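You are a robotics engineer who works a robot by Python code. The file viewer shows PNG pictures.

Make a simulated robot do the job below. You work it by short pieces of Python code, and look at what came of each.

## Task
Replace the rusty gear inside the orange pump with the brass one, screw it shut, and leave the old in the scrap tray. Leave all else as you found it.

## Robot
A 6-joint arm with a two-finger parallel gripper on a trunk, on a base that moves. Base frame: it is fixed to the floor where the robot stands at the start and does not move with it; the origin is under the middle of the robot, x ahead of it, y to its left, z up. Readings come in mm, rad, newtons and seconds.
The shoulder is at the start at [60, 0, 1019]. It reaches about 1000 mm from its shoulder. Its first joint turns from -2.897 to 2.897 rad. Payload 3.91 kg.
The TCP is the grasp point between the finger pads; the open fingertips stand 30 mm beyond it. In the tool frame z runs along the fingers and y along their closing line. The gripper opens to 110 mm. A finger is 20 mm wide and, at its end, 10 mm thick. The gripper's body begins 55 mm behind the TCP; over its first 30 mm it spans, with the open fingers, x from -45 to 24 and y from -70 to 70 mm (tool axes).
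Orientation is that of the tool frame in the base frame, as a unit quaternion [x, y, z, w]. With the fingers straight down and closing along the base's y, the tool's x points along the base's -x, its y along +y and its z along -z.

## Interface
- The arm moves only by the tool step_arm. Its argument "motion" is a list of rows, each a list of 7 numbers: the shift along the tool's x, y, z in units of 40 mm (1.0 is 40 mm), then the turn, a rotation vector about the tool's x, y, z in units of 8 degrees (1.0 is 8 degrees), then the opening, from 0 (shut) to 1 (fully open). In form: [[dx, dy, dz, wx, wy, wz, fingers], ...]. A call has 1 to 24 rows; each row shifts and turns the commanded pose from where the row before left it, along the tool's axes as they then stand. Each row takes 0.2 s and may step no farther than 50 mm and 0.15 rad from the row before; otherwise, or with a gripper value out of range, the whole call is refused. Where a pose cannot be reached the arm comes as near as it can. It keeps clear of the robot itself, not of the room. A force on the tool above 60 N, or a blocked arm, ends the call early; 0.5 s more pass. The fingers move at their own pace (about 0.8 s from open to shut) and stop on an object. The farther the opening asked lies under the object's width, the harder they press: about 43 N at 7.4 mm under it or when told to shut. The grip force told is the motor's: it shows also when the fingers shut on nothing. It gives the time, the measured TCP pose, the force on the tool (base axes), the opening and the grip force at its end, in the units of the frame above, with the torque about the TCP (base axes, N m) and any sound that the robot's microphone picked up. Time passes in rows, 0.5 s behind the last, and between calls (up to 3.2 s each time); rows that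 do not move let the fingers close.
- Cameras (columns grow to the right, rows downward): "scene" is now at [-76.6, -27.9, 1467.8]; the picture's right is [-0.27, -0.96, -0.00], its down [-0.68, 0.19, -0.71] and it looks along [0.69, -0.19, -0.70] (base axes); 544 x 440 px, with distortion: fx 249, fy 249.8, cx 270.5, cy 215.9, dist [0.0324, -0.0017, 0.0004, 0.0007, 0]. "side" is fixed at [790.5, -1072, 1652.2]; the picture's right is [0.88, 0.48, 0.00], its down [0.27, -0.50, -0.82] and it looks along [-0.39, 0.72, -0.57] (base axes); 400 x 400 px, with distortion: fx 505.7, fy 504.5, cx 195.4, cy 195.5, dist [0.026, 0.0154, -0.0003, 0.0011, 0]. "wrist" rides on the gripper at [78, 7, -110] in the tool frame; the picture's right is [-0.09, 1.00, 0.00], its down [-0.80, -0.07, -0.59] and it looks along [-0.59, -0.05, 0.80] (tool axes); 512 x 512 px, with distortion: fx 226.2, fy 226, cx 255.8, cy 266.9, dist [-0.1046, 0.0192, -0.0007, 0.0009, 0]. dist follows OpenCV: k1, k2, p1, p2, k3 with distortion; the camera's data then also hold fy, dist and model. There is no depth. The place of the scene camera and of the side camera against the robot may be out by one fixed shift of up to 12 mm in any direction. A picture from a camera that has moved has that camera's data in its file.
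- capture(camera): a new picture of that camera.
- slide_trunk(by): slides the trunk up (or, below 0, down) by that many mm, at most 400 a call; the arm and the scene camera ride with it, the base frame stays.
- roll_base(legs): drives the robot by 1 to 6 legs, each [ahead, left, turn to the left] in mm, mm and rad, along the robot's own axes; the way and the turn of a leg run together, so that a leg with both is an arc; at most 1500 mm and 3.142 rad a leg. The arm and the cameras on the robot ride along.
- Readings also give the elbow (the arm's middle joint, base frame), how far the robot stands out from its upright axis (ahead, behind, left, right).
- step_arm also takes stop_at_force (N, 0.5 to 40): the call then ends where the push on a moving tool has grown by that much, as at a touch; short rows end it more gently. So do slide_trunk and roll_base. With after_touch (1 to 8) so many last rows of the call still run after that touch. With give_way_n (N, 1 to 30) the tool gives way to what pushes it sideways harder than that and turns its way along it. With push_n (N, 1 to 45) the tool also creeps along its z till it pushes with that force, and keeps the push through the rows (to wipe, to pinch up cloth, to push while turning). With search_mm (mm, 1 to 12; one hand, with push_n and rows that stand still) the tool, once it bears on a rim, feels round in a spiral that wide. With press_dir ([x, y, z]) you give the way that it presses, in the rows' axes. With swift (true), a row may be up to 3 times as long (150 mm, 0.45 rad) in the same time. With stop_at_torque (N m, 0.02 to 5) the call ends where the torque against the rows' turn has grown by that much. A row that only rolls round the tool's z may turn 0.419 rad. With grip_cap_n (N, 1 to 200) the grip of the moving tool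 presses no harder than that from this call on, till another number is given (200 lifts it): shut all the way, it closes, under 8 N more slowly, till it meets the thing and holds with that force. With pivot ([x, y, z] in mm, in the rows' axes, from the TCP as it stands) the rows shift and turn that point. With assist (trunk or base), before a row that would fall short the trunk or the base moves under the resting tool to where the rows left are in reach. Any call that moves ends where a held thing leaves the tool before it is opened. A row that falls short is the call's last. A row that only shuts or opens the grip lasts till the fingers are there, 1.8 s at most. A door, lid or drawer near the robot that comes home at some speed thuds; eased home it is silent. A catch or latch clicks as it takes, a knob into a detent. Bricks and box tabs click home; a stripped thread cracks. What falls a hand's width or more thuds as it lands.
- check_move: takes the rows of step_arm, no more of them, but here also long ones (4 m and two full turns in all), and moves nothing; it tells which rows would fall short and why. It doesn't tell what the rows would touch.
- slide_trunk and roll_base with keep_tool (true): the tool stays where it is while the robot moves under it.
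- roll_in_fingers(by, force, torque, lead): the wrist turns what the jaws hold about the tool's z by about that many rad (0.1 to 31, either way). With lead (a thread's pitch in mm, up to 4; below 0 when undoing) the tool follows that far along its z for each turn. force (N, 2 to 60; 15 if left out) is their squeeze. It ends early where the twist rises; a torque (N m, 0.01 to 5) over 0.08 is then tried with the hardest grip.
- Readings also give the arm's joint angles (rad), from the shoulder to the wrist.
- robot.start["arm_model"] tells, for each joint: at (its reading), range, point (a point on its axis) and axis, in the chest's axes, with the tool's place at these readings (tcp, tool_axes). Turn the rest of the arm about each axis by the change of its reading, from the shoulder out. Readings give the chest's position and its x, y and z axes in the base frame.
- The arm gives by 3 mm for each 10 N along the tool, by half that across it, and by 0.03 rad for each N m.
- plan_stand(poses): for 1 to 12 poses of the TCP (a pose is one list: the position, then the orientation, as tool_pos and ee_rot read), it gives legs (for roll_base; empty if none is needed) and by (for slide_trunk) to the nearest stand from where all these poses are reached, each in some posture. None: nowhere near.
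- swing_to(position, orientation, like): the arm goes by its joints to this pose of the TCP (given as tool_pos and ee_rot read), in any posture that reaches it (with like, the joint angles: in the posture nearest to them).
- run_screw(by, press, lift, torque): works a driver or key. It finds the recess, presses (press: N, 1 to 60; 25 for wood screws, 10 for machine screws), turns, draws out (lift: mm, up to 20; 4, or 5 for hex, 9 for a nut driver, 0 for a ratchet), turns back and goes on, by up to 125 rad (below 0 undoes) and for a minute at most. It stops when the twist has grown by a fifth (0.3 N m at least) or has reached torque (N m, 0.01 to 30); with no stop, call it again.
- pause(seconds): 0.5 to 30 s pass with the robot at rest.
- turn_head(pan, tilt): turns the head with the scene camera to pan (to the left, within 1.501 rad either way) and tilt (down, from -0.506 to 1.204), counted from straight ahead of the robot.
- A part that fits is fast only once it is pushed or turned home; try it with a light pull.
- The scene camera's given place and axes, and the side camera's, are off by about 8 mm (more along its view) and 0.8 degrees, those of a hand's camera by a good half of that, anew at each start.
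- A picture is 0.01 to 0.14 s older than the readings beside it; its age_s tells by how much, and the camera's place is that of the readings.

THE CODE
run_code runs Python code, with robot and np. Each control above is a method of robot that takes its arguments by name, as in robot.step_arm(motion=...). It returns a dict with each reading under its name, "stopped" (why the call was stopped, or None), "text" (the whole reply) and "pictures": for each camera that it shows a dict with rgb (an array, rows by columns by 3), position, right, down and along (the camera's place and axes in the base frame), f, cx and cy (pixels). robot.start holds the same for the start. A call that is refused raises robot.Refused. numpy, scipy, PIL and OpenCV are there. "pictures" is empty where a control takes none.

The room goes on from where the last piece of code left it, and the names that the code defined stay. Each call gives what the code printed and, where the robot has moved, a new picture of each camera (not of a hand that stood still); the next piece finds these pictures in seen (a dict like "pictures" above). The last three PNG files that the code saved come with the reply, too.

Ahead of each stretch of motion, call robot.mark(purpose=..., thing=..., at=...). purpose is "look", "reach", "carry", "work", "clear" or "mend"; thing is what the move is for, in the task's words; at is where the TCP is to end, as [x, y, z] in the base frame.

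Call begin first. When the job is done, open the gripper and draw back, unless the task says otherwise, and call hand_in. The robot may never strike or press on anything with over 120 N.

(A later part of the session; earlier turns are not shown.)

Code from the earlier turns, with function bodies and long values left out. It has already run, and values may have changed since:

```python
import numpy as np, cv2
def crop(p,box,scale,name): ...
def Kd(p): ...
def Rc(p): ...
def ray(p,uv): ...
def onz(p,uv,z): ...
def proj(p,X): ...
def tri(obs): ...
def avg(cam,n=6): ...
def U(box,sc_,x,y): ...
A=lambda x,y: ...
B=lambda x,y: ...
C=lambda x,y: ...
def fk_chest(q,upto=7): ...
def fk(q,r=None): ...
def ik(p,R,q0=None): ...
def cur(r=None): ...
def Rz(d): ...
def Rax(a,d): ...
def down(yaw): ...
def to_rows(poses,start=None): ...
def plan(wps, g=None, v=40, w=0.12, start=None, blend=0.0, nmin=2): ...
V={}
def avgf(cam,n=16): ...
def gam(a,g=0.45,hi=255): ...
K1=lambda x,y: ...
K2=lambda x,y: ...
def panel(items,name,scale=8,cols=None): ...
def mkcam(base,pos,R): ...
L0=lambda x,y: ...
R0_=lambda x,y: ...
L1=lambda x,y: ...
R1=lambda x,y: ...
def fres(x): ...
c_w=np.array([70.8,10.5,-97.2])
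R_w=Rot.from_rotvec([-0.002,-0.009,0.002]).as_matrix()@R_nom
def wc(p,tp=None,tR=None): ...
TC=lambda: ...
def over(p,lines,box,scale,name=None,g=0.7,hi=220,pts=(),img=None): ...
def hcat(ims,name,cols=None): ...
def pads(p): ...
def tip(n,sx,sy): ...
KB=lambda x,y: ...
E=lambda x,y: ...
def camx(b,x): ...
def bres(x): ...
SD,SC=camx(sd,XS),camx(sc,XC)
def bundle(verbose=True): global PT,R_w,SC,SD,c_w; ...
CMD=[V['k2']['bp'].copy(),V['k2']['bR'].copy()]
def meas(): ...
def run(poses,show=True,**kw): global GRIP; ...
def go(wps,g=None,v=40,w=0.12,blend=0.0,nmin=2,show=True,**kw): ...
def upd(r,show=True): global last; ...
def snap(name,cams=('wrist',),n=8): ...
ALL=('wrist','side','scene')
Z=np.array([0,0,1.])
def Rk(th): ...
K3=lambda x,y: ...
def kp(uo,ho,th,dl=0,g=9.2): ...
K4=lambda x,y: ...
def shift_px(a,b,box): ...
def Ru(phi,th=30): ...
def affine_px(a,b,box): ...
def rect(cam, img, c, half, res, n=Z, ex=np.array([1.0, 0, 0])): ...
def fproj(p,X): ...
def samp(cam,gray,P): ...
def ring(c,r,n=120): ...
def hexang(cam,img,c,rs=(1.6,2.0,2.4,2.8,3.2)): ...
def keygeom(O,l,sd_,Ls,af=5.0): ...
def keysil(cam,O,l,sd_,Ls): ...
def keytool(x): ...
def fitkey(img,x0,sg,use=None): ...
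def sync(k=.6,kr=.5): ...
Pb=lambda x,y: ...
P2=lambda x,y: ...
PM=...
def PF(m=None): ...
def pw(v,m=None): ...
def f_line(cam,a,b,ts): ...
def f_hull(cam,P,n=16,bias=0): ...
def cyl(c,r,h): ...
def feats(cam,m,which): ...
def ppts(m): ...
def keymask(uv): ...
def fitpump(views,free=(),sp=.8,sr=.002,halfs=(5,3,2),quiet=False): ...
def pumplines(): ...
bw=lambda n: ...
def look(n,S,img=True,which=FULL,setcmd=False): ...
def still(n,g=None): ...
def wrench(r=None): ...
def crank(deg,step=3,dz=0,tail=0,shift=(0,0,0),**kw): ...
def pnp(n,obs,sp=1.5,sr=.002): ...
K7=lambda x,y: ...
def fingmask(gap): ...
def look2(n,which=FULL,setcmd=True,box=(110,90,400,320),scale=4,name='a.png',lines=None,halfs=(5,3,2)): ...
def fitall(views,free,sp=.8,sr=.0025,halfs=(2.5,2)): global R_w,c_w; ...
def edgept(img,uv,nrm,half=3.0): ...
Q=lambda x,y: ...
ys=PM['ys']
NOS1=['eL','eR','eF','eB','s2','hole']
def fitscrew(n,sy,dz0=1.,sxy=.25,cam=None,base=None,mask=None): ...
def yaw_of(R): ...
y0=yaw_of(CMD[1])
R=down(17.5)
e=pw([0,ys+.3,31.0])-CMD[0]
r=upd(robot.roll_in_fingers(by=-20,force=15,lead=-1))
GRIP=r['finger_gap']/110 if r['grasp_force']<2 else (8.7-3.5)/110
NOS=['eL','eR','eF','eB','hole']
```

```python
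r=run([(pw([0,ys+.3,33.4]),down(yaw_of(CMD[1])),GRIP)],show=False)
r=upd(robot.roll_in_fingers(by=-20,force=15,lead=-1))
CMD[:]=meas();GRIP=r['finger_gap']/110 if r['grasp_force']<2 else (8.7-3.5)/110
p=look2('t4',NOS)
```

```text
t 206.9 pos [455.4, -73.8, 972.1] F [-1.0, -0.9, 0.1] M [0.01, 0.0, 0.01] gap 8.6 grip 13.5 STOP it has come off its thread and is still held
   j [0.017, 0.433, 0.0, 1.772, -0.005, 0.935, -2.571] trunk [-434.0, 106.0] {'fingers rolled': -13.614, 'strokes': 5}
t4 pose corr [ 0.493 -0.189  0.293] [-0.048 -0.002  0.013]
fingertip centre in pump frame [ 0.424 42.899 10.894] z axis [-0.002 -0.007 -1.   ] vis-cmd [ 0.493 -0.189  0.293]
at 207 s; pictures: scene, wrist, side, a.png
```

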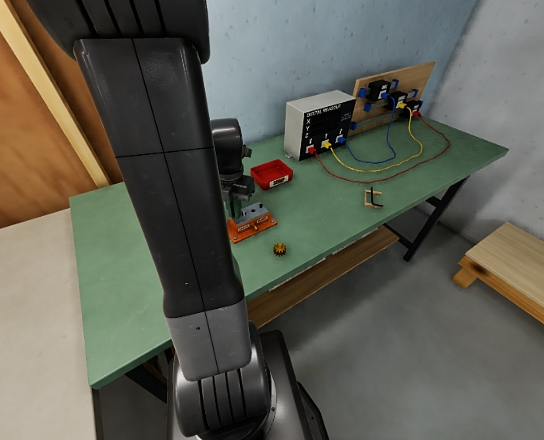

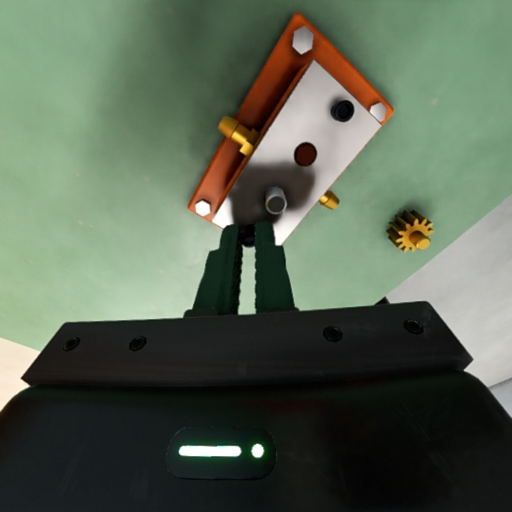

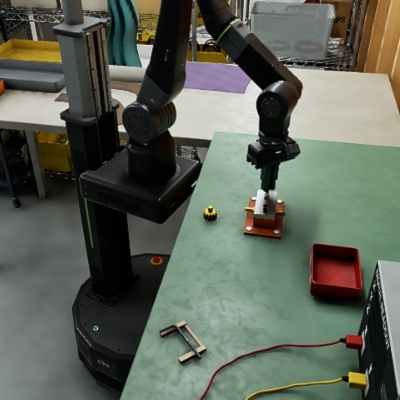

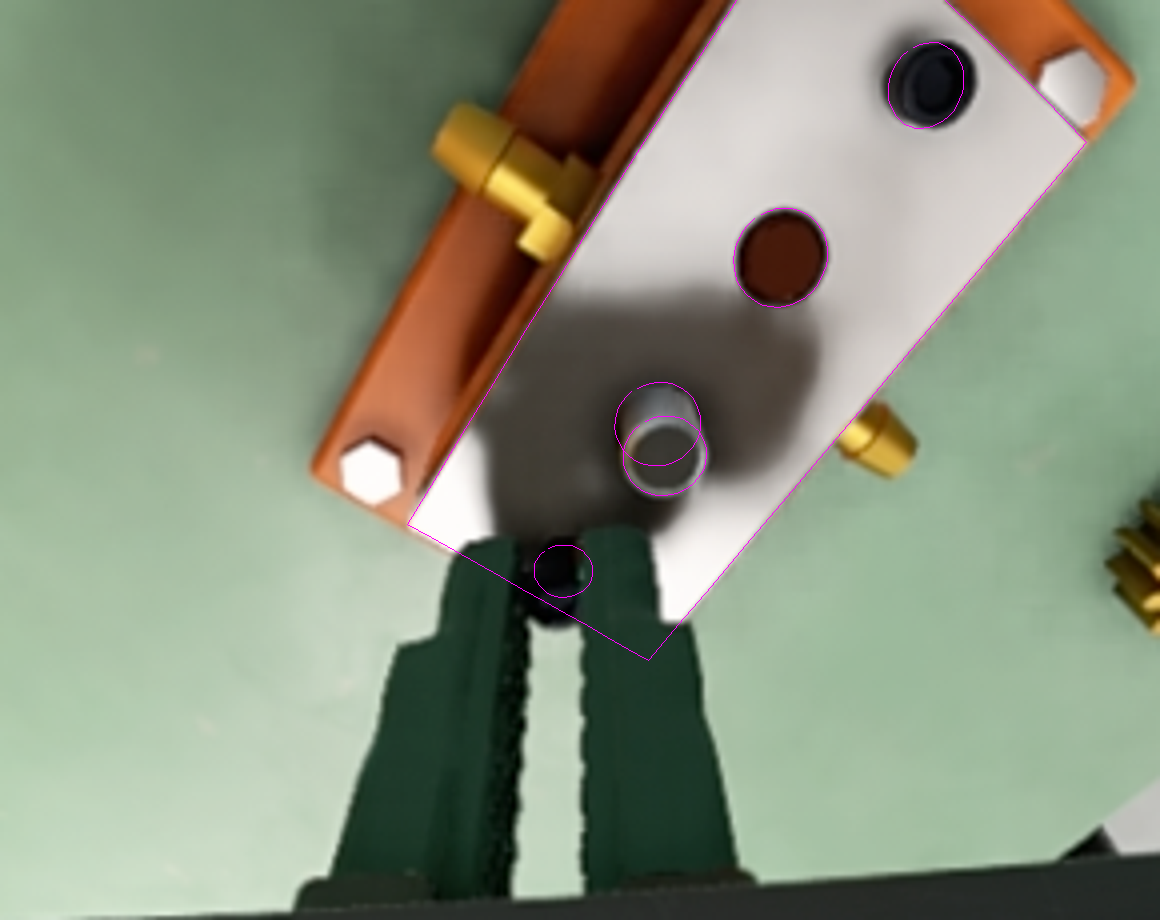

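```python
robot.mark(purpose='clear',thing='far screw, left loose in the cover',at=list(pw([0,ys,50])))
r=go((pw([0.2,ys+.2,37.8]),CMD[1]),v=1.6,stop_at_force=2.5)
r=run(still(2,16/110),show=False)
robot.mark(purpose='reach',thing='pump cover',at=list(pw([0,0,23.5])))
y0=yaw_of(CMD[1]);R=down(107.5)
ps=plan([(pw([0,ys,53]),down(y0-8)),(pw([0,5,53]),down(110)),(pw([0,0,42]),R)],g=62/110,v=12,w=.14,blend=.7,start=tuple(CMD))
ps[0]=(ps[0][0],ps[0][1],GRIP);ps[1]=(ps[1][0],ps[1][1],GRIP)
r=run(ps)
p=look2('c1',NOS);fitscrew('c1',-1,5);fitscrew('c1',1,5)
# cover thickness, port, plate from earlier side-on views
def onplane(cam,uv,p0,n): o,v=ray(cam,uv);return o+v*((p0-o)@n)/(v@n)
o_,R_=PF();topump=lambda X:(X-o_)@R_
Q1=lambda x,y:U((100,120),5,x,y)
for n,v,uv in[('cover bottom','p2',P2(247,784)),('body bottom','p2',P2(131,778)),('cover bottom','q1',Q1(181,103)),('body bottom','q1',Q1(46,120)),('port top','p2',P2(271,375))]: print(n,topump(onplane(bw(v),uv,pw([-PM['W'],0,0]),R_[:,0])))
print(tri([(bw('s2'),Q(149,872)),(bw('s4'),Q(1040,800)),(bw('s3'),(438.5,87.5))]))
```

```text
t 207.9 pos [454.7, -75.0, 966.7] F [0.1, -1.1, 0.3] M [-0.04, -0.03, 0.01] gap 8.7 grip 21.2 STOP None
   j [0.023, 0.44, 0.0, 1.775, -0.005, 0.927, -2.574] trunk [-434.0, 106.0] {"joints allow a turn about the tool's z of": [5.585, -0.349]}
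   meas-cmd [-0.65  -0.139 -1.75 ] [ 0.048  0.002 -0.013]
t 210.8 pos [467.5, -115.4, 972.9] F [0.6, -0.1, 0.9] M [0.0, -0.02, 0.01] gap 62.5 grip 0.0 STOP None
   j [0.124, 0.471, 0.0, 1.707, 0.003, 0.963, -2.0] trunk [-434.0, 106.0] {"joints allow a turn about the tool's z of": [4.887, -0.873]}
   meas-cmd [-0.341 -1.063 -0.799] [ 0.253 -0.043 -0.254]
c1 pose corr [-0.696 -0.027  0.054] [-0.14  -0.043  0.078]
fingertip centre in pump frame [-1.256 -0.685 11.255] z axis [ 0.002  0.002 -1.   ] vis-cmd [-1.036 -1.09  -0.745]
c1 screw -1 shift [-0.086 -0.203  5.374] rms 0.5 n 24
c1 screw 1 shift [ 0.277 -0.092  4.801] rms 1.8 n 24
cover bottom [-24.829 -51.638 -10.88 ]
body bottom [-24.829 -51.075 -39.739]
cover bottom [-24.829  51.358 -11.617]
body bottom [-24.829  51.298 -40.962]
port top [-24.829   0.515 -19.15 ]
(array([ 346.527, -174.517,  913.114]), [0.15, 0.58, 0.49])
at 211 s; pictures: scene, wrist, side, a.png
```

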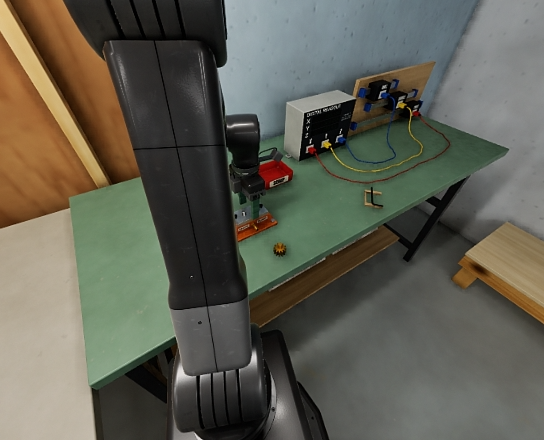

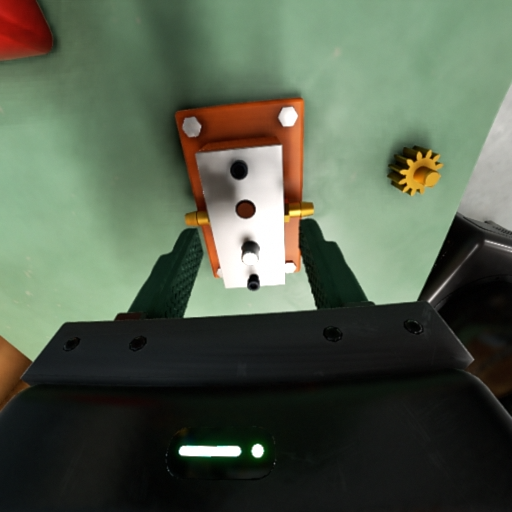

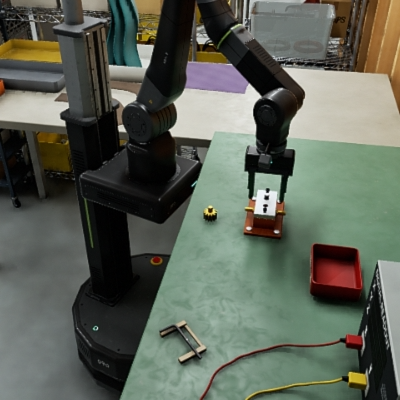

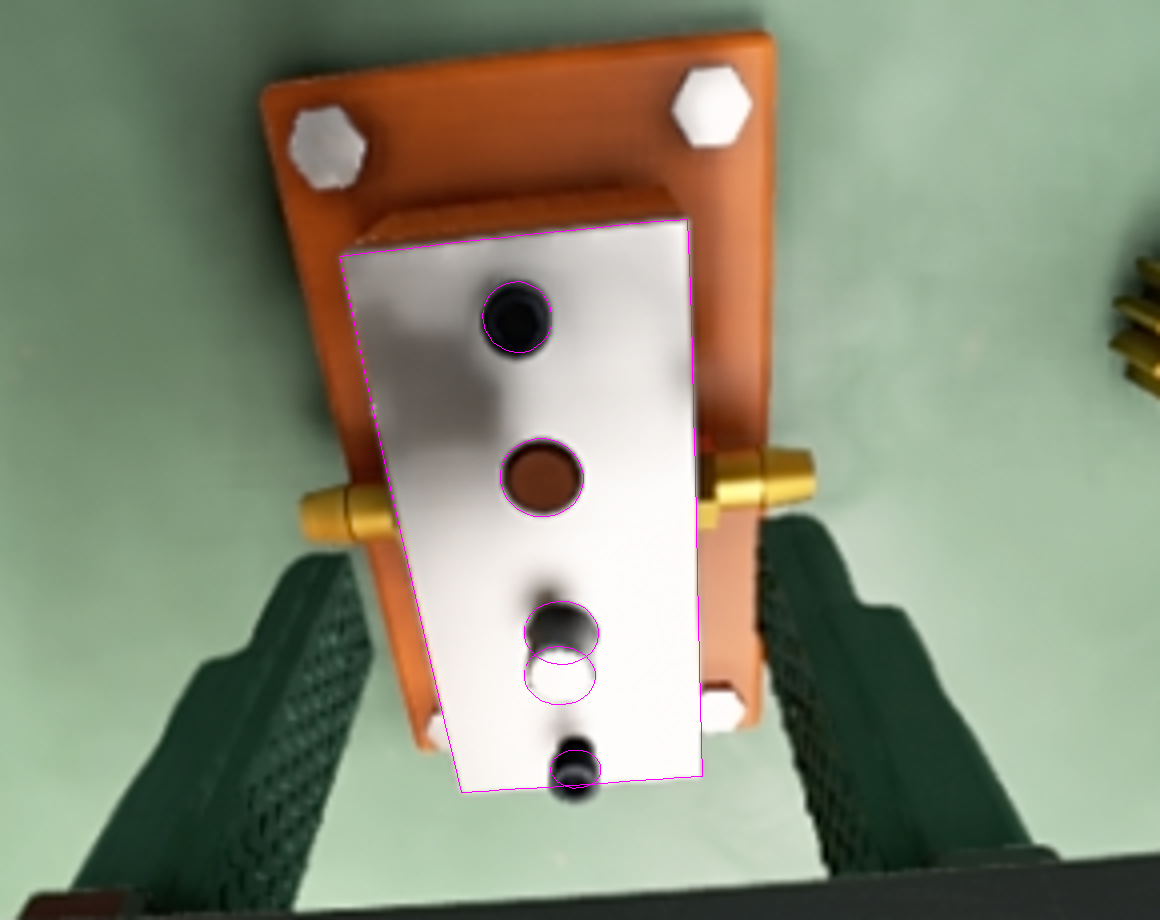

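```python
R=down(90+PM['yaw'])
r=go([(pw([0,0,34]),R),(pw([0,0,21.8]),R)],v=7)
p=look2('c2',NOS,name=None)
r=run([(pw([0,0,21.8]),R,0.0)]*4)
p=look2('c3',NOS,name=None)
COV_GRIP=(p['bp'].copy(),p['bR'].copy())
robot.mark(purpose='carry',thing='pump cover',at=list(pw([110,15,-18])))
r=go((CMD[0]+36*Z,CMD[1]),v=5,stop_at_force=10)
p=snap('c4',ALL)
crop(V['c4_side'],(235,165,305,245),12,'b.png');hcat([over(V[n],[],(150,70,350,320),3.5,g=.8,hi=255) for n in('c3','c4')],'a.png')
```

```text
t 212.1 pos [468.8, -114.9, 953.3] F [-0.3, 0.5, 0.2] M [0.02, 0.01, 0.01] gap 62.5 grip 0.1 STOP None
   j [0.122, 0.508, 0.0, 1.724, 0.003, 0.909, -1.998] trunk [-434.0, 106.0] {"joints allow a turn about the tool's z of": [4.887, -0.873]}
   meas-cmd [ 0.722 -0.313  0.146] [ 0.068  0.092 -0.119]
c2 pose corr [-0.212 -0.206  0.811] [-0.011 -0.015 -0.07 ]
fingertip centre in pump frame [ 0.3   -0.608 -7.243] z axis [-0.001  0.001 -1.   ] vis-cmd [ 0.51  -0.519  0.957]
t 213.0 pos [468.8, -115.1, 953.5] F [-0.8, 0.3, 1.7] M [-0.2, 0.08, -0.03] gap 49.6 grip 43.0 STOP None
   j [0.12, 0.508, 0.0, 1.728, 0.003, 0.906, -2.002] trunk [-434.0, 106.0] {'mean force': [-0.31, 0.3, 0.78], "joints allow a turn about the tool's z of": [4.887, -0.873]}
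   meas-cmd [ 1.022  0.113 -0.208] [ 0.185 -0.136  0.134]
c3 pose corr [-1.558  0.452 -0.476] [0.021 0.04  0.142]
fingertip centre in pump frame [-0.262  0.788 -8.883] z axis [ 0.002  0.004 -1.   ] vis-cmd [-0.537  0.565 -0.684]
t 214.2 pos [467.4, -114.6, 958.4] F [0.2, -0.1, -2.1] M [0.0, 0.0, 0.01] gap 49.7 grip 42.8 STOP stopped in row 4: the force on the tool changed by as much as was asked; the commanded pose now lies on the row's line, as far along as the tool got
   j [0.12, 0.497, 0.0, 1.724, 0.005, 0.916, -2.004] trunk [-434.0, 106.0] {"joints allow a turn about the tool's z of": [4.887, -0.873], 'stopped in row 4': "the force on the tool changed by as much as was asked; the commanded pose now lies on the row's line, as far along as the tool got"}
   meas [ 468.205 -114.097  957.657]
at 214 s; pictures: scene, wrist, side, b.png, a.png
```

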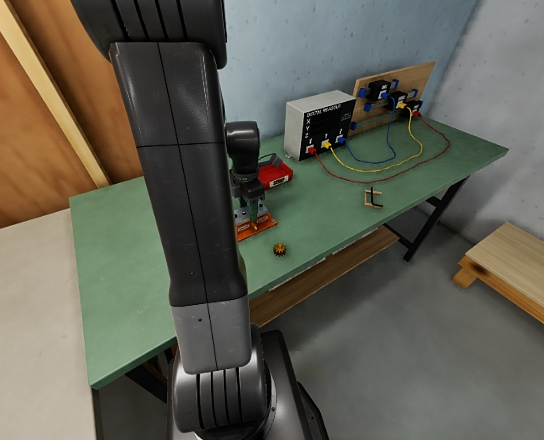

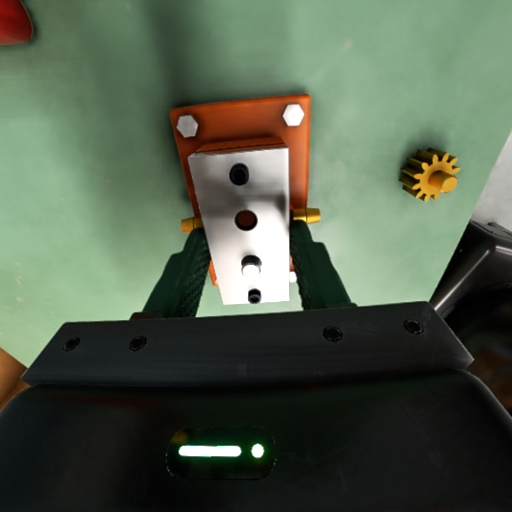

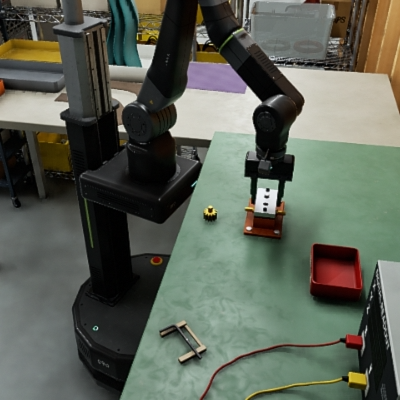

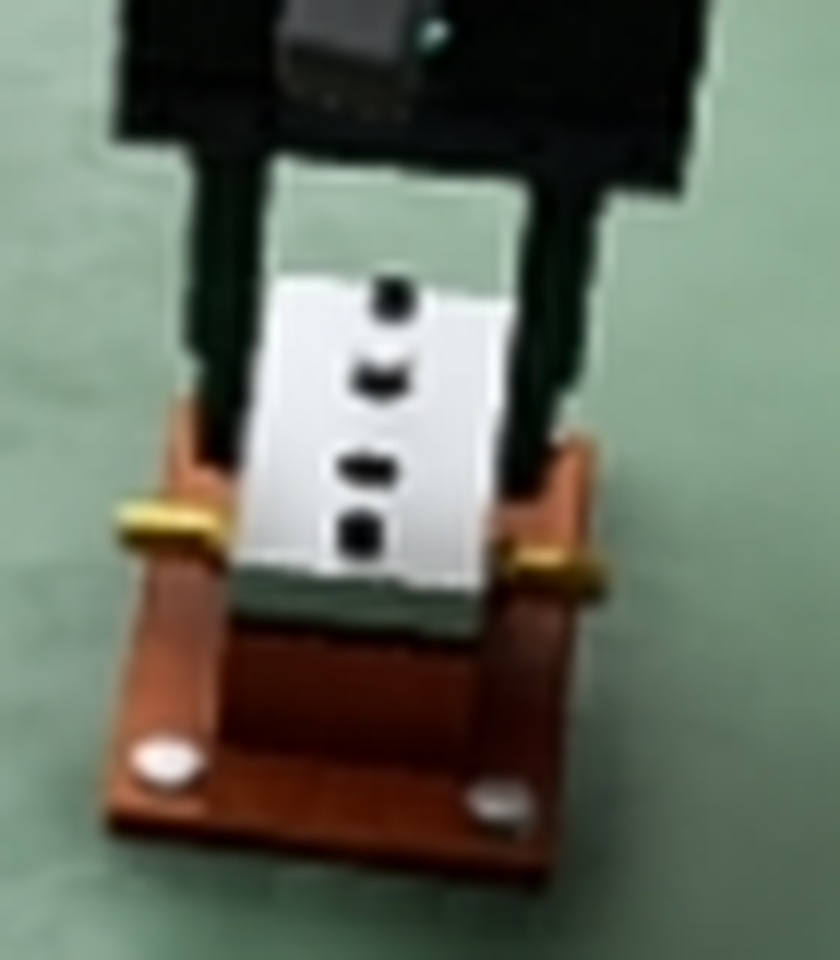

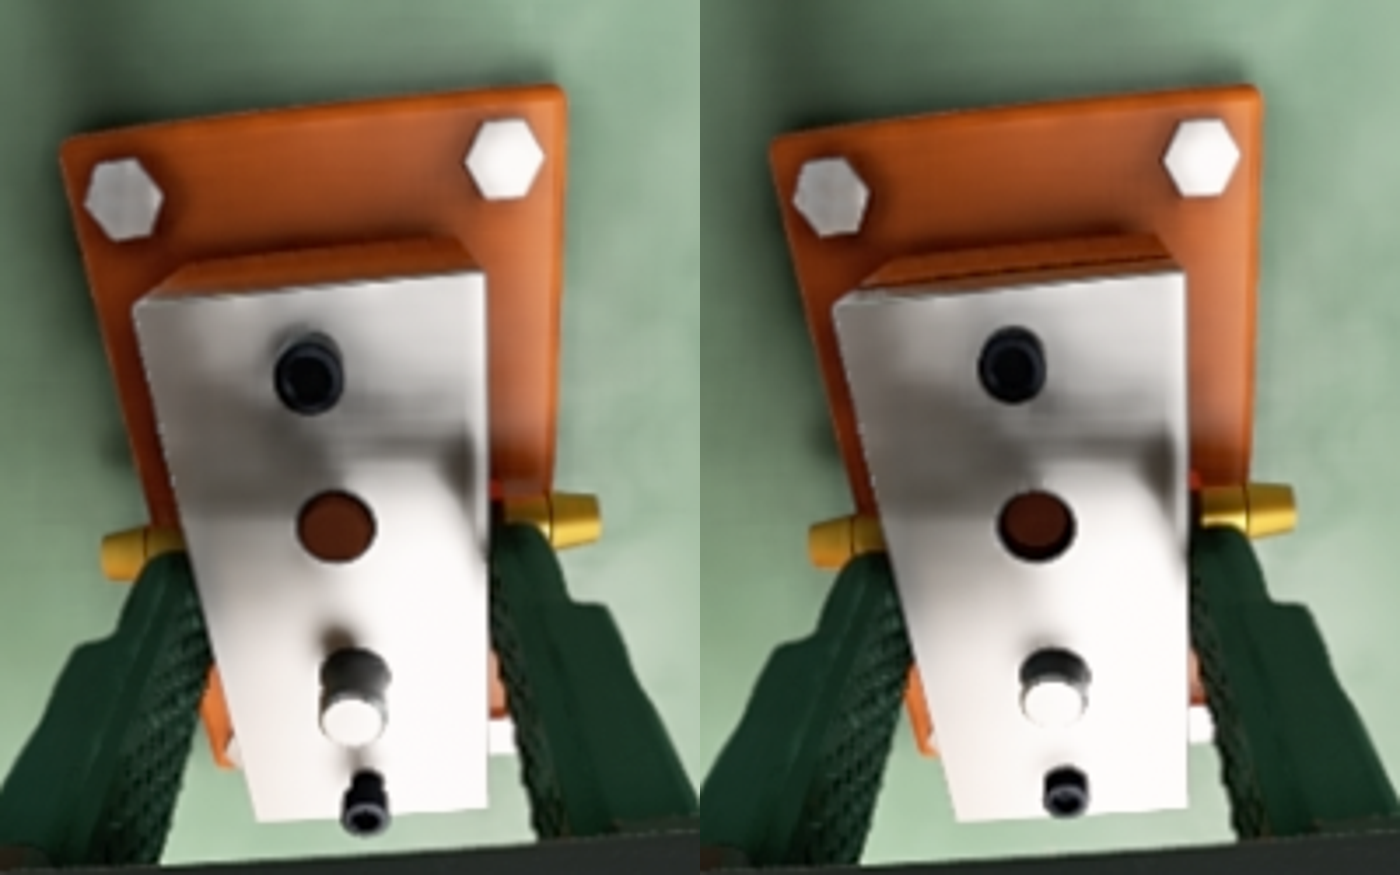

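```python
r=run([(CMD[0]+1.0*Z,CMD[1],0.)]+[(CMD[0]+2.0*Z,CMD[1],0.)]*4)
print(np.array(r['moment'])@R_)
p=snap('c5');hcat([over(V[n],[],(150,70,350,320),3.5,g=.8,hi=255) for n in('c4','c5')],'a.png')
```

```text
t 215.3 pos [469.9, -113.8, 957.2] F [-2.3, 0.4, -3.7] M [0.03, 0.08, 0.03] gap 49.7 grip 43.0 STOP None
   j [0.119, 0.499, 0.0, 1.721, 0.003, 0.922, -2.002] trunk [-434.0, 106.0] {'mean force': [-1.88, 0.33, -4.15], "joints allow a turn about the tool's z of": [4.887, -0.873]}
   meas-cmd [ 1.231  0.587 -1.796] [-0.117  0.228  0.   ]
[0.053 0.067 0.03 ]
at 215 s; pictures: scene, wrist, side, a.png
```

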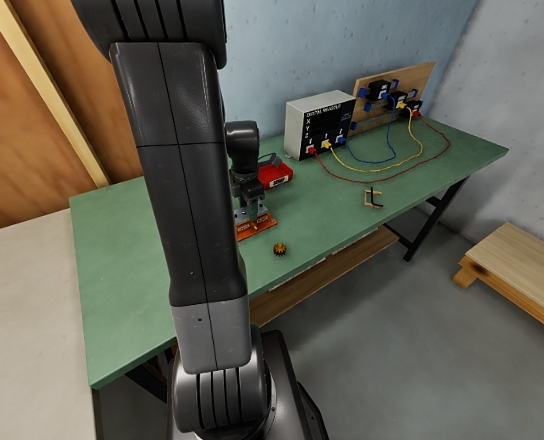

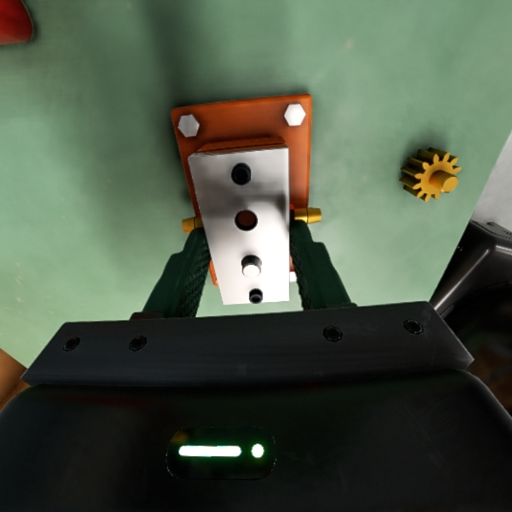

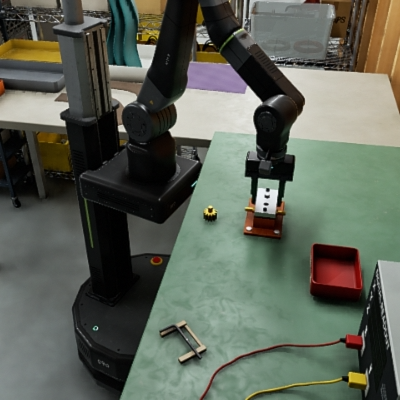

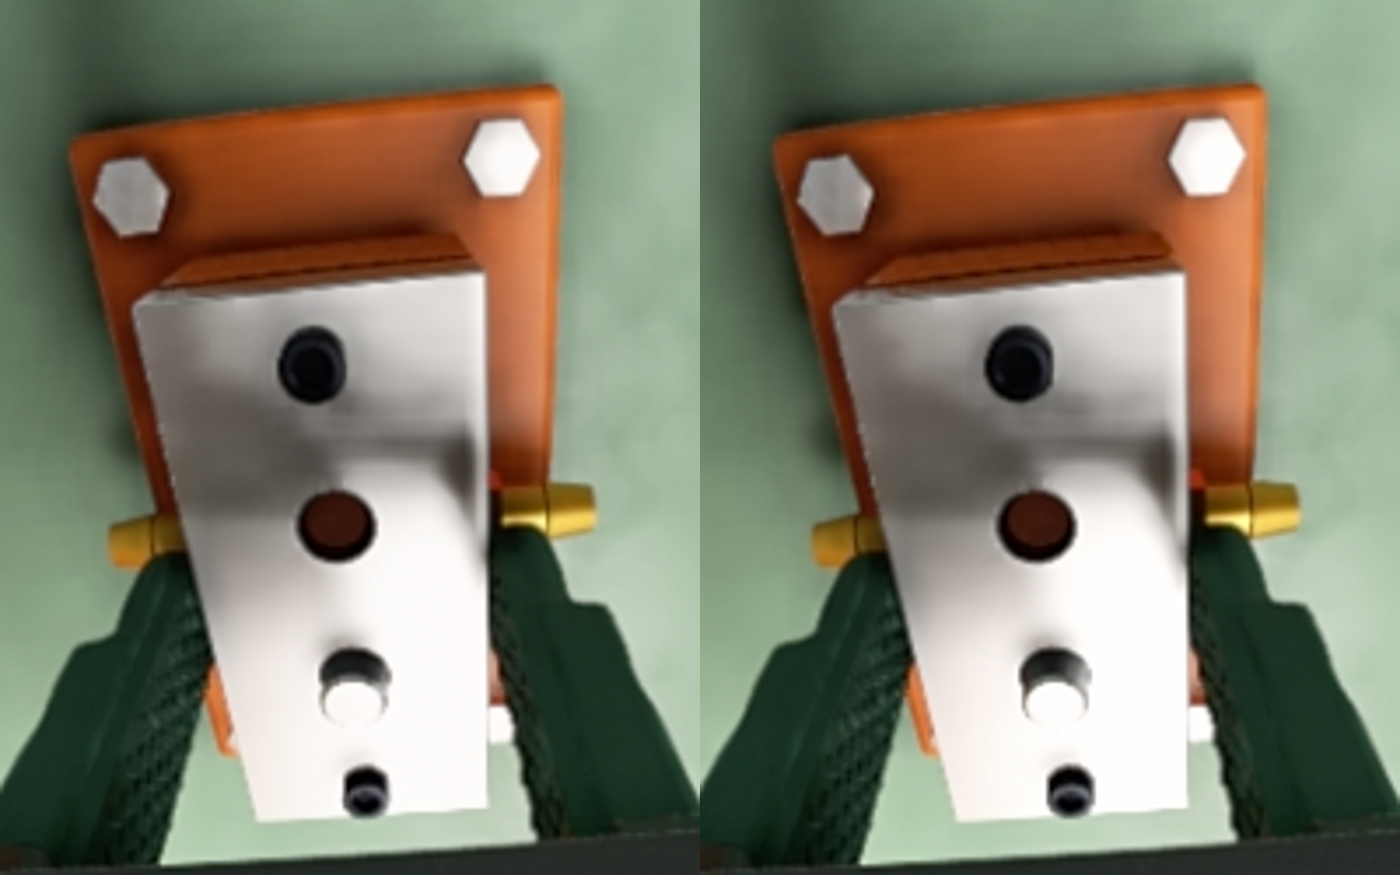

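```python
robot.mark(purpose='mend',thing='pump cover set back, screws caught again',at=list(COV_GRIP[0]))
r=go((CMD[0]-1.3*R_[:,0]-6.5*Z,CMD[1]),v=2.5,stop_at_force=9)
r=run(still(2,60/110),show=False)
p=look2('c6',NOS,name=None);fitscrew('c6',-1,5)
robot.mark(purpose='reach',thing='near screw',at=list(pw([0,-ys,35])))
R=down(50)
ps=plan([(pw([0,0,51]),down(104)),(pw([0,-ys,51]),down(58)),(pw([0,-ys,46]),R)],g=17/110,v=13,w=.14,blend=.7,start=tuple(CMD))
ps[0]=(ps[0][0],ps[0][1],GRIP);ps[1]=(ps[1][0],ps[1][1],GRIP);ps[2]=(ps[2][0],ps[2][1],GRIP)
r=run(ps)
p=look2('s6',NOS);fitscrew('s6',-1,5)
```

```text
t 216.4 pos [467.5, -113.4, 952.8] F [-0.3, -0.5, 0.9] M [-0.04, 0.08, 0.01] gap 49.7 grip 43.2 STOP None
   j [0.12, 0.506, 0.0, 1.73, 0.005, 0.904, -2.002] trunk [-434.0, 106.0] {"joints allow a turn about the tool's z of": [4.887, -0.873]}
   meas-cmd [ 0.74   1.191 -0.35 ] [-0. -0.  0.]
c6 pose corr [-0.185 -0.959  0.24 ] [0.112 0.049 0.136]
fingertip centre in pump frame [-0.331  0.797 -9.358] z axis [-0.     0.006 -1.   ] vis-cmd [ 0.801  0.709 -0.704]
c6 screw -1 shift [0.423 0.016 5.035] rms 1.44 n 24
t 219.9 pos [481.6, -154.4, 979.0] F [0.7, 0.4, 0.0] M [0.01, -0.01, -0.01] gap 17.0 grip 0.0 STOP None
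   j [0.204, 0.508, 0.0, 1.632, -0.005, 0.998, -1.075] trunk [-434.0, 106.0] {"joints allow a turn about the tool's z of": [4.014, -1.92]}
   meas-cmd [ 0.53  -0.305  0.71 ] [-0.311 -0.145  0.158]
s6 pose corr [-0.109  1.113 -0.151] [-0.011 -0.01   0.336]
fingertip centre in pump frame [  0.673 -41.342  16.559] z axis [ 0.003 -0.006 -1.   ] vis-cmd [0.421 0.808 0.558]
s6 screw -1 shift [-0.131 -0.379  6.169] rms 1.99 n 24
at 220 s; pictures: scene, wrist, side, a.png
```

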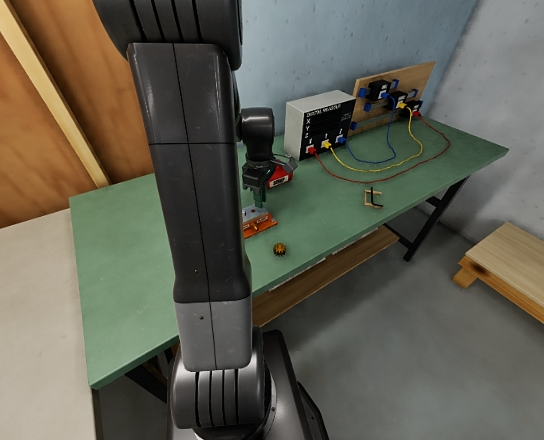

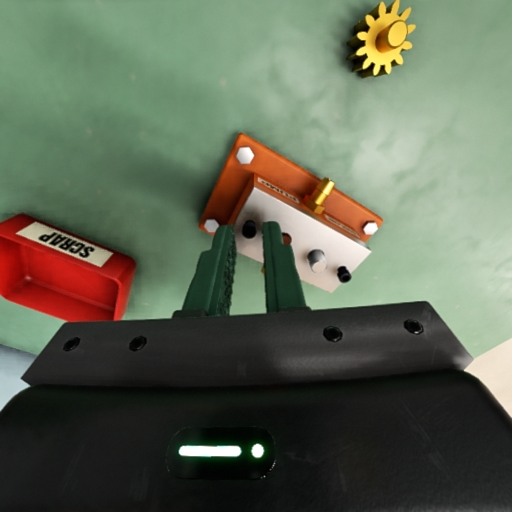

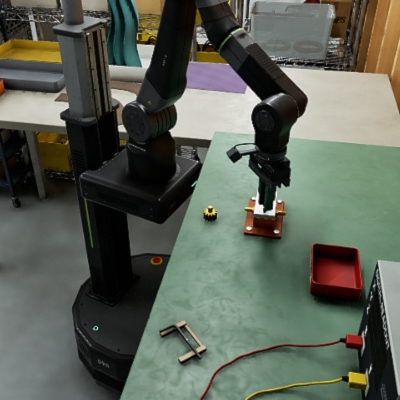

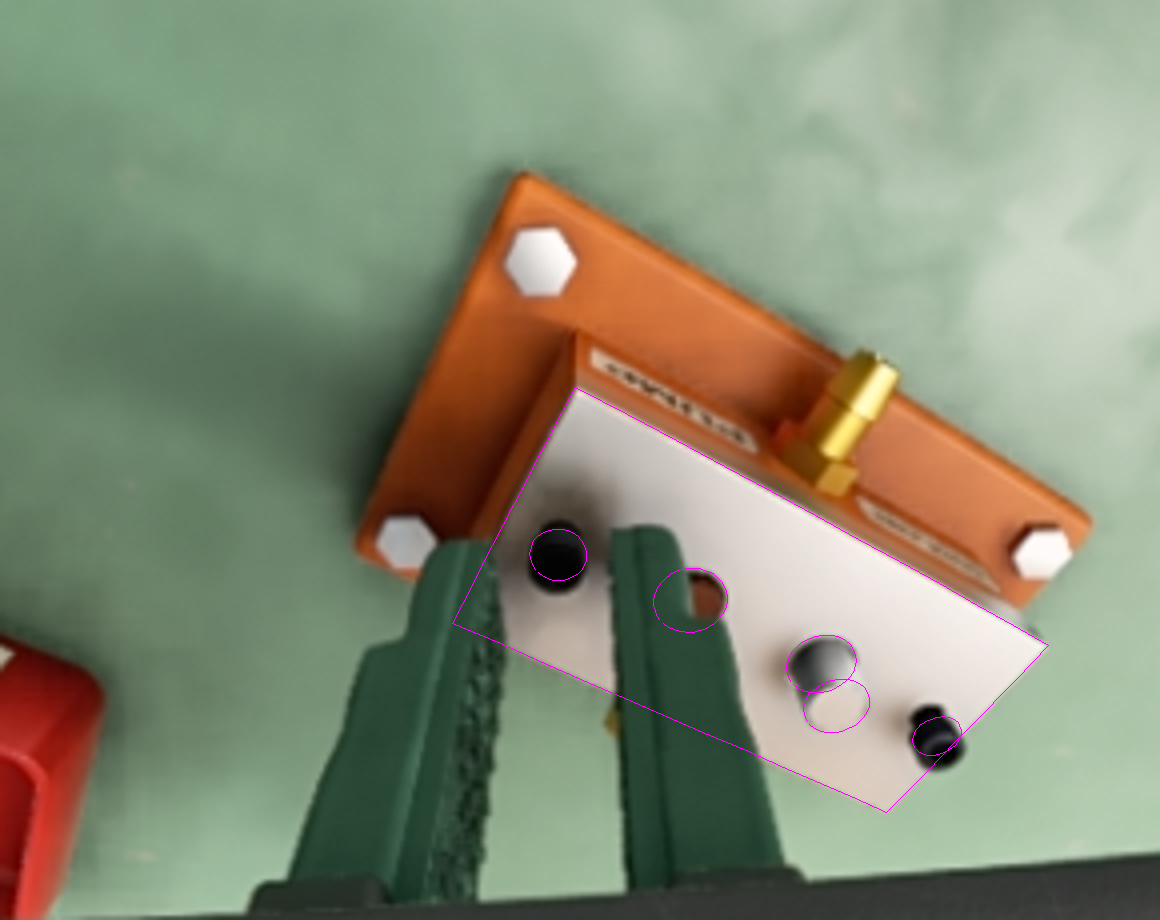

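```python
r=go([(pw([0,-ys,42]),R),(pw([0,-ys,33.8]),R)],v=5)
robot.mark(purpose='work',thing='unscrew the near screw',at=list(pw([0,-ys,38])))
r=upd(robot.roll_in_fingers(by=-6.3,force=15,lead=-1))
CMD[:]=meas();GRIP=r['finger_gap']/110 if r['grasp_force']<2 else (8.7-3.5)/110
p=look2('s7',NOS)
if r['stopped'] and 'come off' in r['stopped']:
    robot.mark(purpose='carry',thing='near screw to the table',at=list(pw([85,-50,-5])))
    r=go((pw([0,-ys,54]),CMD[1]),v=5,stop_at_force=6)
    p=look2('s8',NOS);snap('s8',('side',));crop(V['s8_side'],(235,165,305,245),12,'b.png');over(p,[],(215,195,285,265),14,'c.png',g=.6,hi=200,img=avgf('wrist',24))
```

```text
t 221.0 pos [479.4, -155.0, 964.6] F [-0.2, 0.2, 0.1] M [0.02, 0.0, 0.0] gap 17.0 grip 0.1 STOP None
   j [0.204, 0.527, 0.0, 1.649, -0.005, 0.963, -1.07] trunk [-434.0, 106.0] {"joints allow a turn about the tool's z of": [4.014, -1.92]}
   meas-cmd [-0.846 -0.682 -0.614] [-0.208 -0.097 -0.306]
t 239.8 pos [482.3, -153.5, 970.2] F [0.1, -0.2, -0.3] M [0.01, 0.0, -0.02] gap 8.7 grip 31.3 STOP it has come off its thread and is still held
   j [0.201, 0.525, 0.0, 1.632, -0.012, 0.991, -2.628] trunk [-434.0, 106.0] {'fingers rolled': -4.712, 'strokes': 5}
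s7 pose corr [-1.135 -0.753  0.071] [-0.002 -0.002 -0.027]
fingertip centre in pump frame [  0.914 -42.107   9.025] z axis [-0.01  -0.009 -1.   ] vis-cmd [-1.135 -0.753  0.071]
t 241.1 pos [479.9, -154.4, 986.1] F [0.8, -1.0, -0.1] M [0.01, 0.01, 0.02] gap 8.7 grip 31.1 STOP None
   j [0.201, 0.497, 0.0, 1.621, -0.012, 1.03, -2.63] trunk [-434.0, 106.0] {"joints allow a turn about the tool's z of": [5.585, -0.349]}
   meas-cmd [-0.959  0.312  0.1  ] [0.002 0.002 0.027]
s8 pose corr [ 0.214 -0.129 -0.874] [-0.013 -0.016 -0.119]
fingertip centre in pump frame [ -1.012 -41.584  23.229] z axis [-0.01  -0.009 -1.   ] vis-cmd [-0.745  0.183 -0.773]
at 241 s; pictures: scene, wrist, side, a.png, b.png, c.png
```

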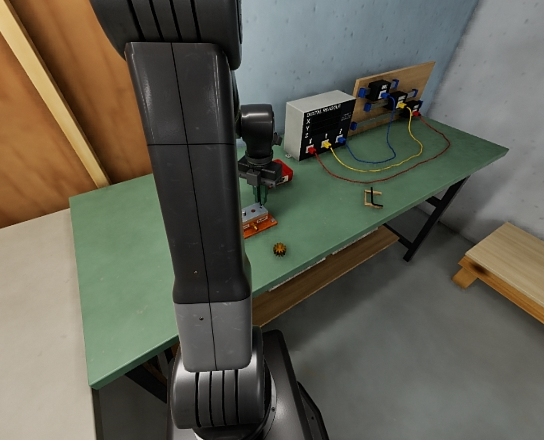

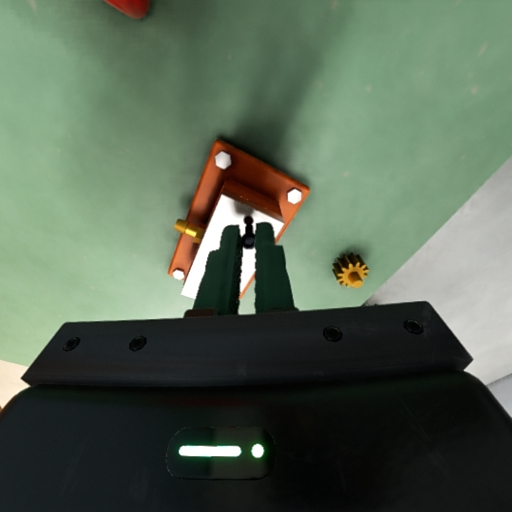

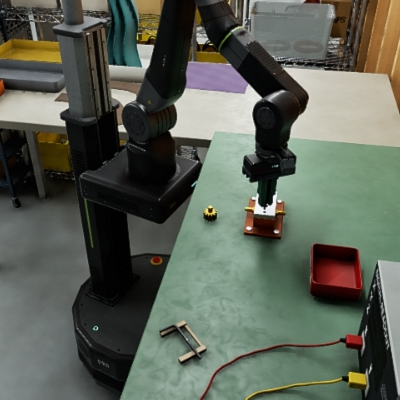

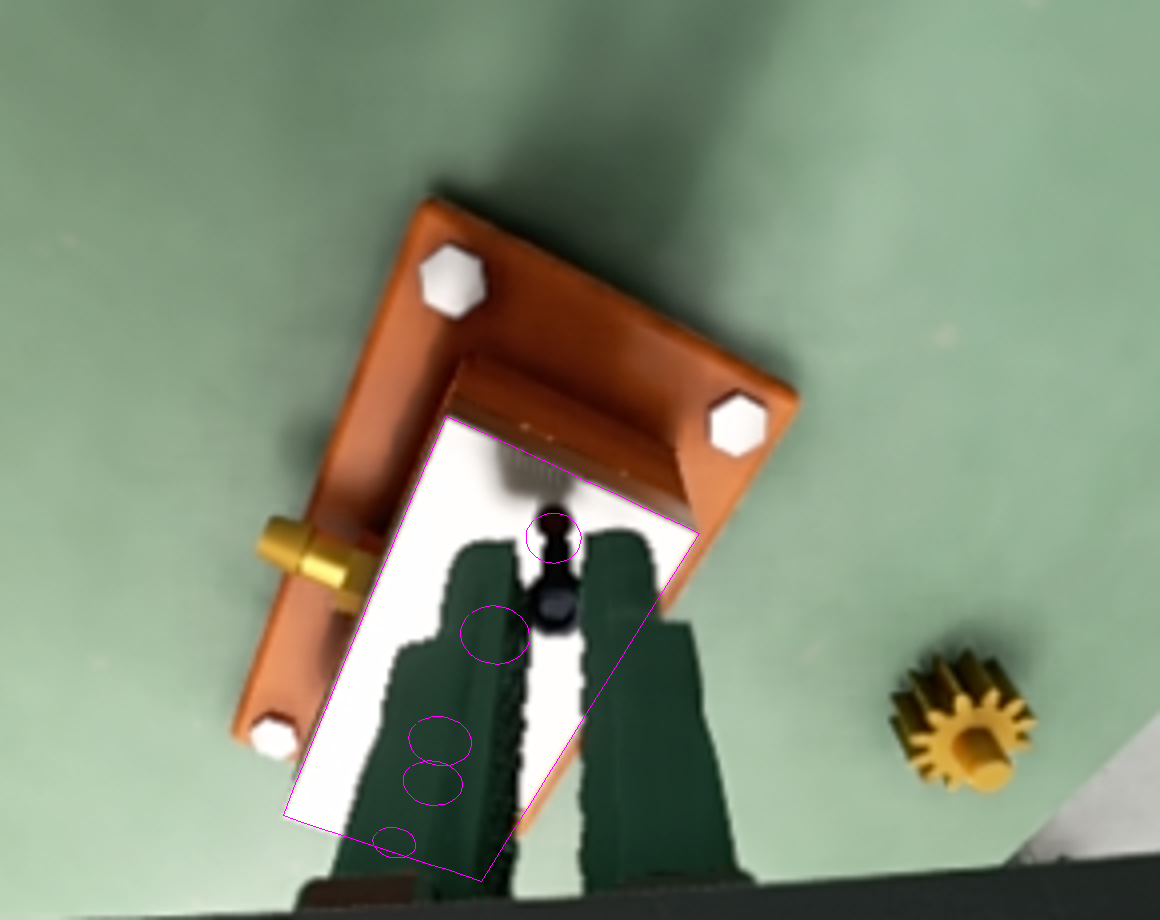

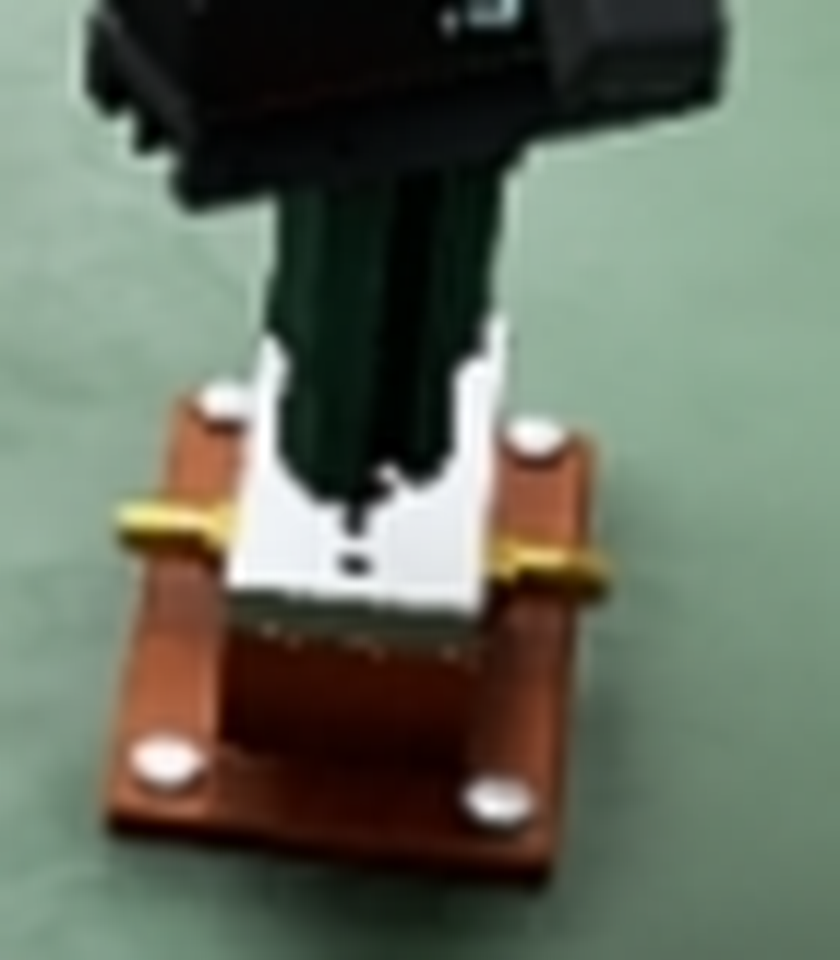

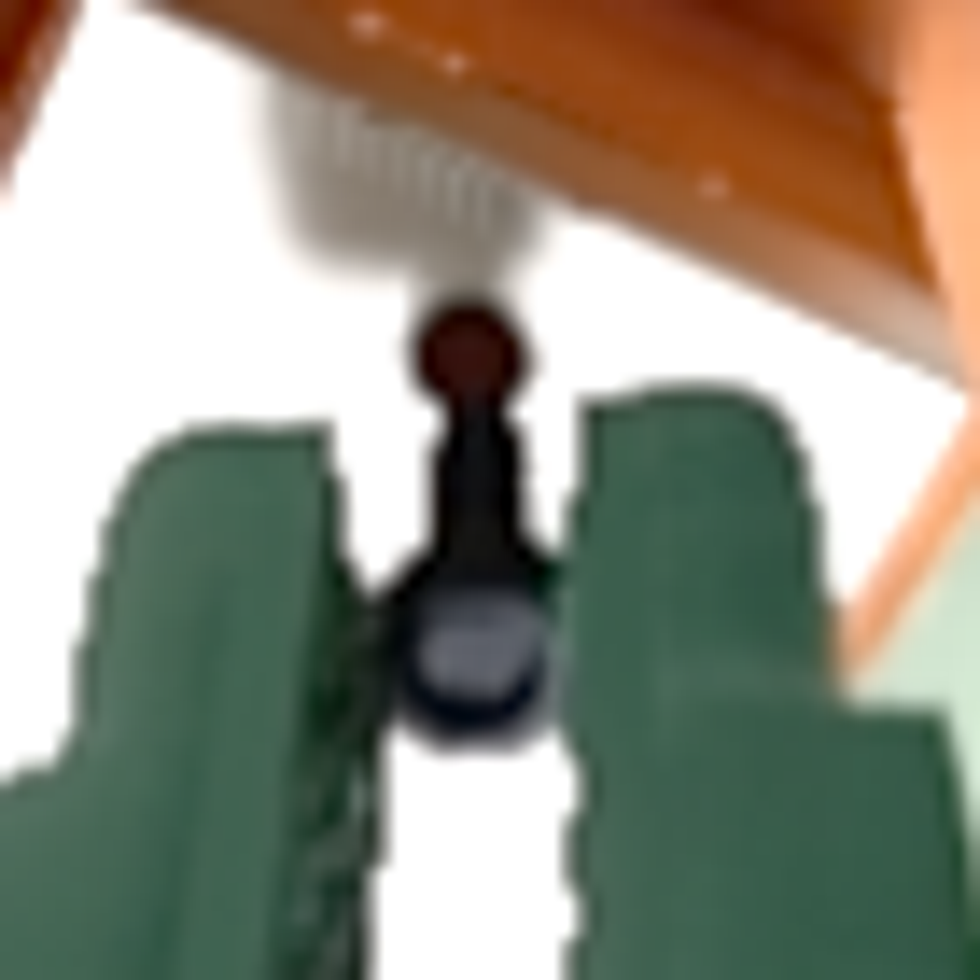

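```python
ZT=880.9
def tb(x,y,h): X=pw([x,y,0]);X[2]=ZT+h;return X
R=down(115)
r=go([(pw([12,-38,60]),down(134)),(pw([85,-5,45]),down(120)),(tb(100,0,70),R),(tb(100,0,52),R)],v=22,w=.12,blend=.8)
p=look2('u1',NOS,box=(150,60,500,320),scale=3);p['f32']=avgf('wrist',24);snap('u1',('side',),n=16)
def screwlines(h,ax):  # h: centre of the head's underside, ax: toward the tip
    ax=np.array(ax,float)/np.linalg.norm(ax);a=np.cross(ax,[0,1,0.01]);a/=np.linalg.norm(a);b=np.cross(ax,a);t=np.linspace(0,2*np.pi,49)
    return [h+d*ax+r_*(np.outer(np.cos(t),a)+np.outer(np.sin(t),b)) for d,r_ in((-6.2,4.5),(0,4.9),(16,2.6))]
tc=mkcam(p,c_w,R_w);over(tc,screwlines(np.array([0,0,29.5]),[0,0,1]),(215,195,285,265),14,'b.png',g=.7,hi=200,img=p['f32'])
sdc=mkcam(V['u1_side'],SD['position'],Rc(SD));u,v=fproj(sdc,p['bp']+p['bR']@[0,0,35]).astype(int);over(sdc,[np.array([[0,0,24],[0,0,45.5]])@p['bR'].T+p['bp']],(u-20,v-20,u+20,v+20),20,'c.png')
```

```text
t 243.1 pos [561.9, -85.0, 932.6] F [0.9, 0.3, -0.7] M [-0.02, -0.01, 0.02] gap 8.7 grip 29.9 STOP None
   j [0.04, 0.689, 0.0, 1.482, -0.002, 0.965, -2.051] trunk [-434.0, 106.0] {"joints allow a turn about the tool's z of": [5.061, -0.873]}
   meas-cmd [-1.239 -0.289 -0.314] [ 0.035 -0.158  0.321]
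u1 pose corr [ 1.361 -0.8    0.875] [-0.074 -0.035 -0.176]
fingertip centre in pump frame [ 99.879  -1.125 -28.351] z axis [ 0.003 -0.001 -1.   ] vis-cmd [ 0.122 -1.089  0.562]
at 243 s; pictures: scene, wrist, side, a.png, b.png, c.png
```

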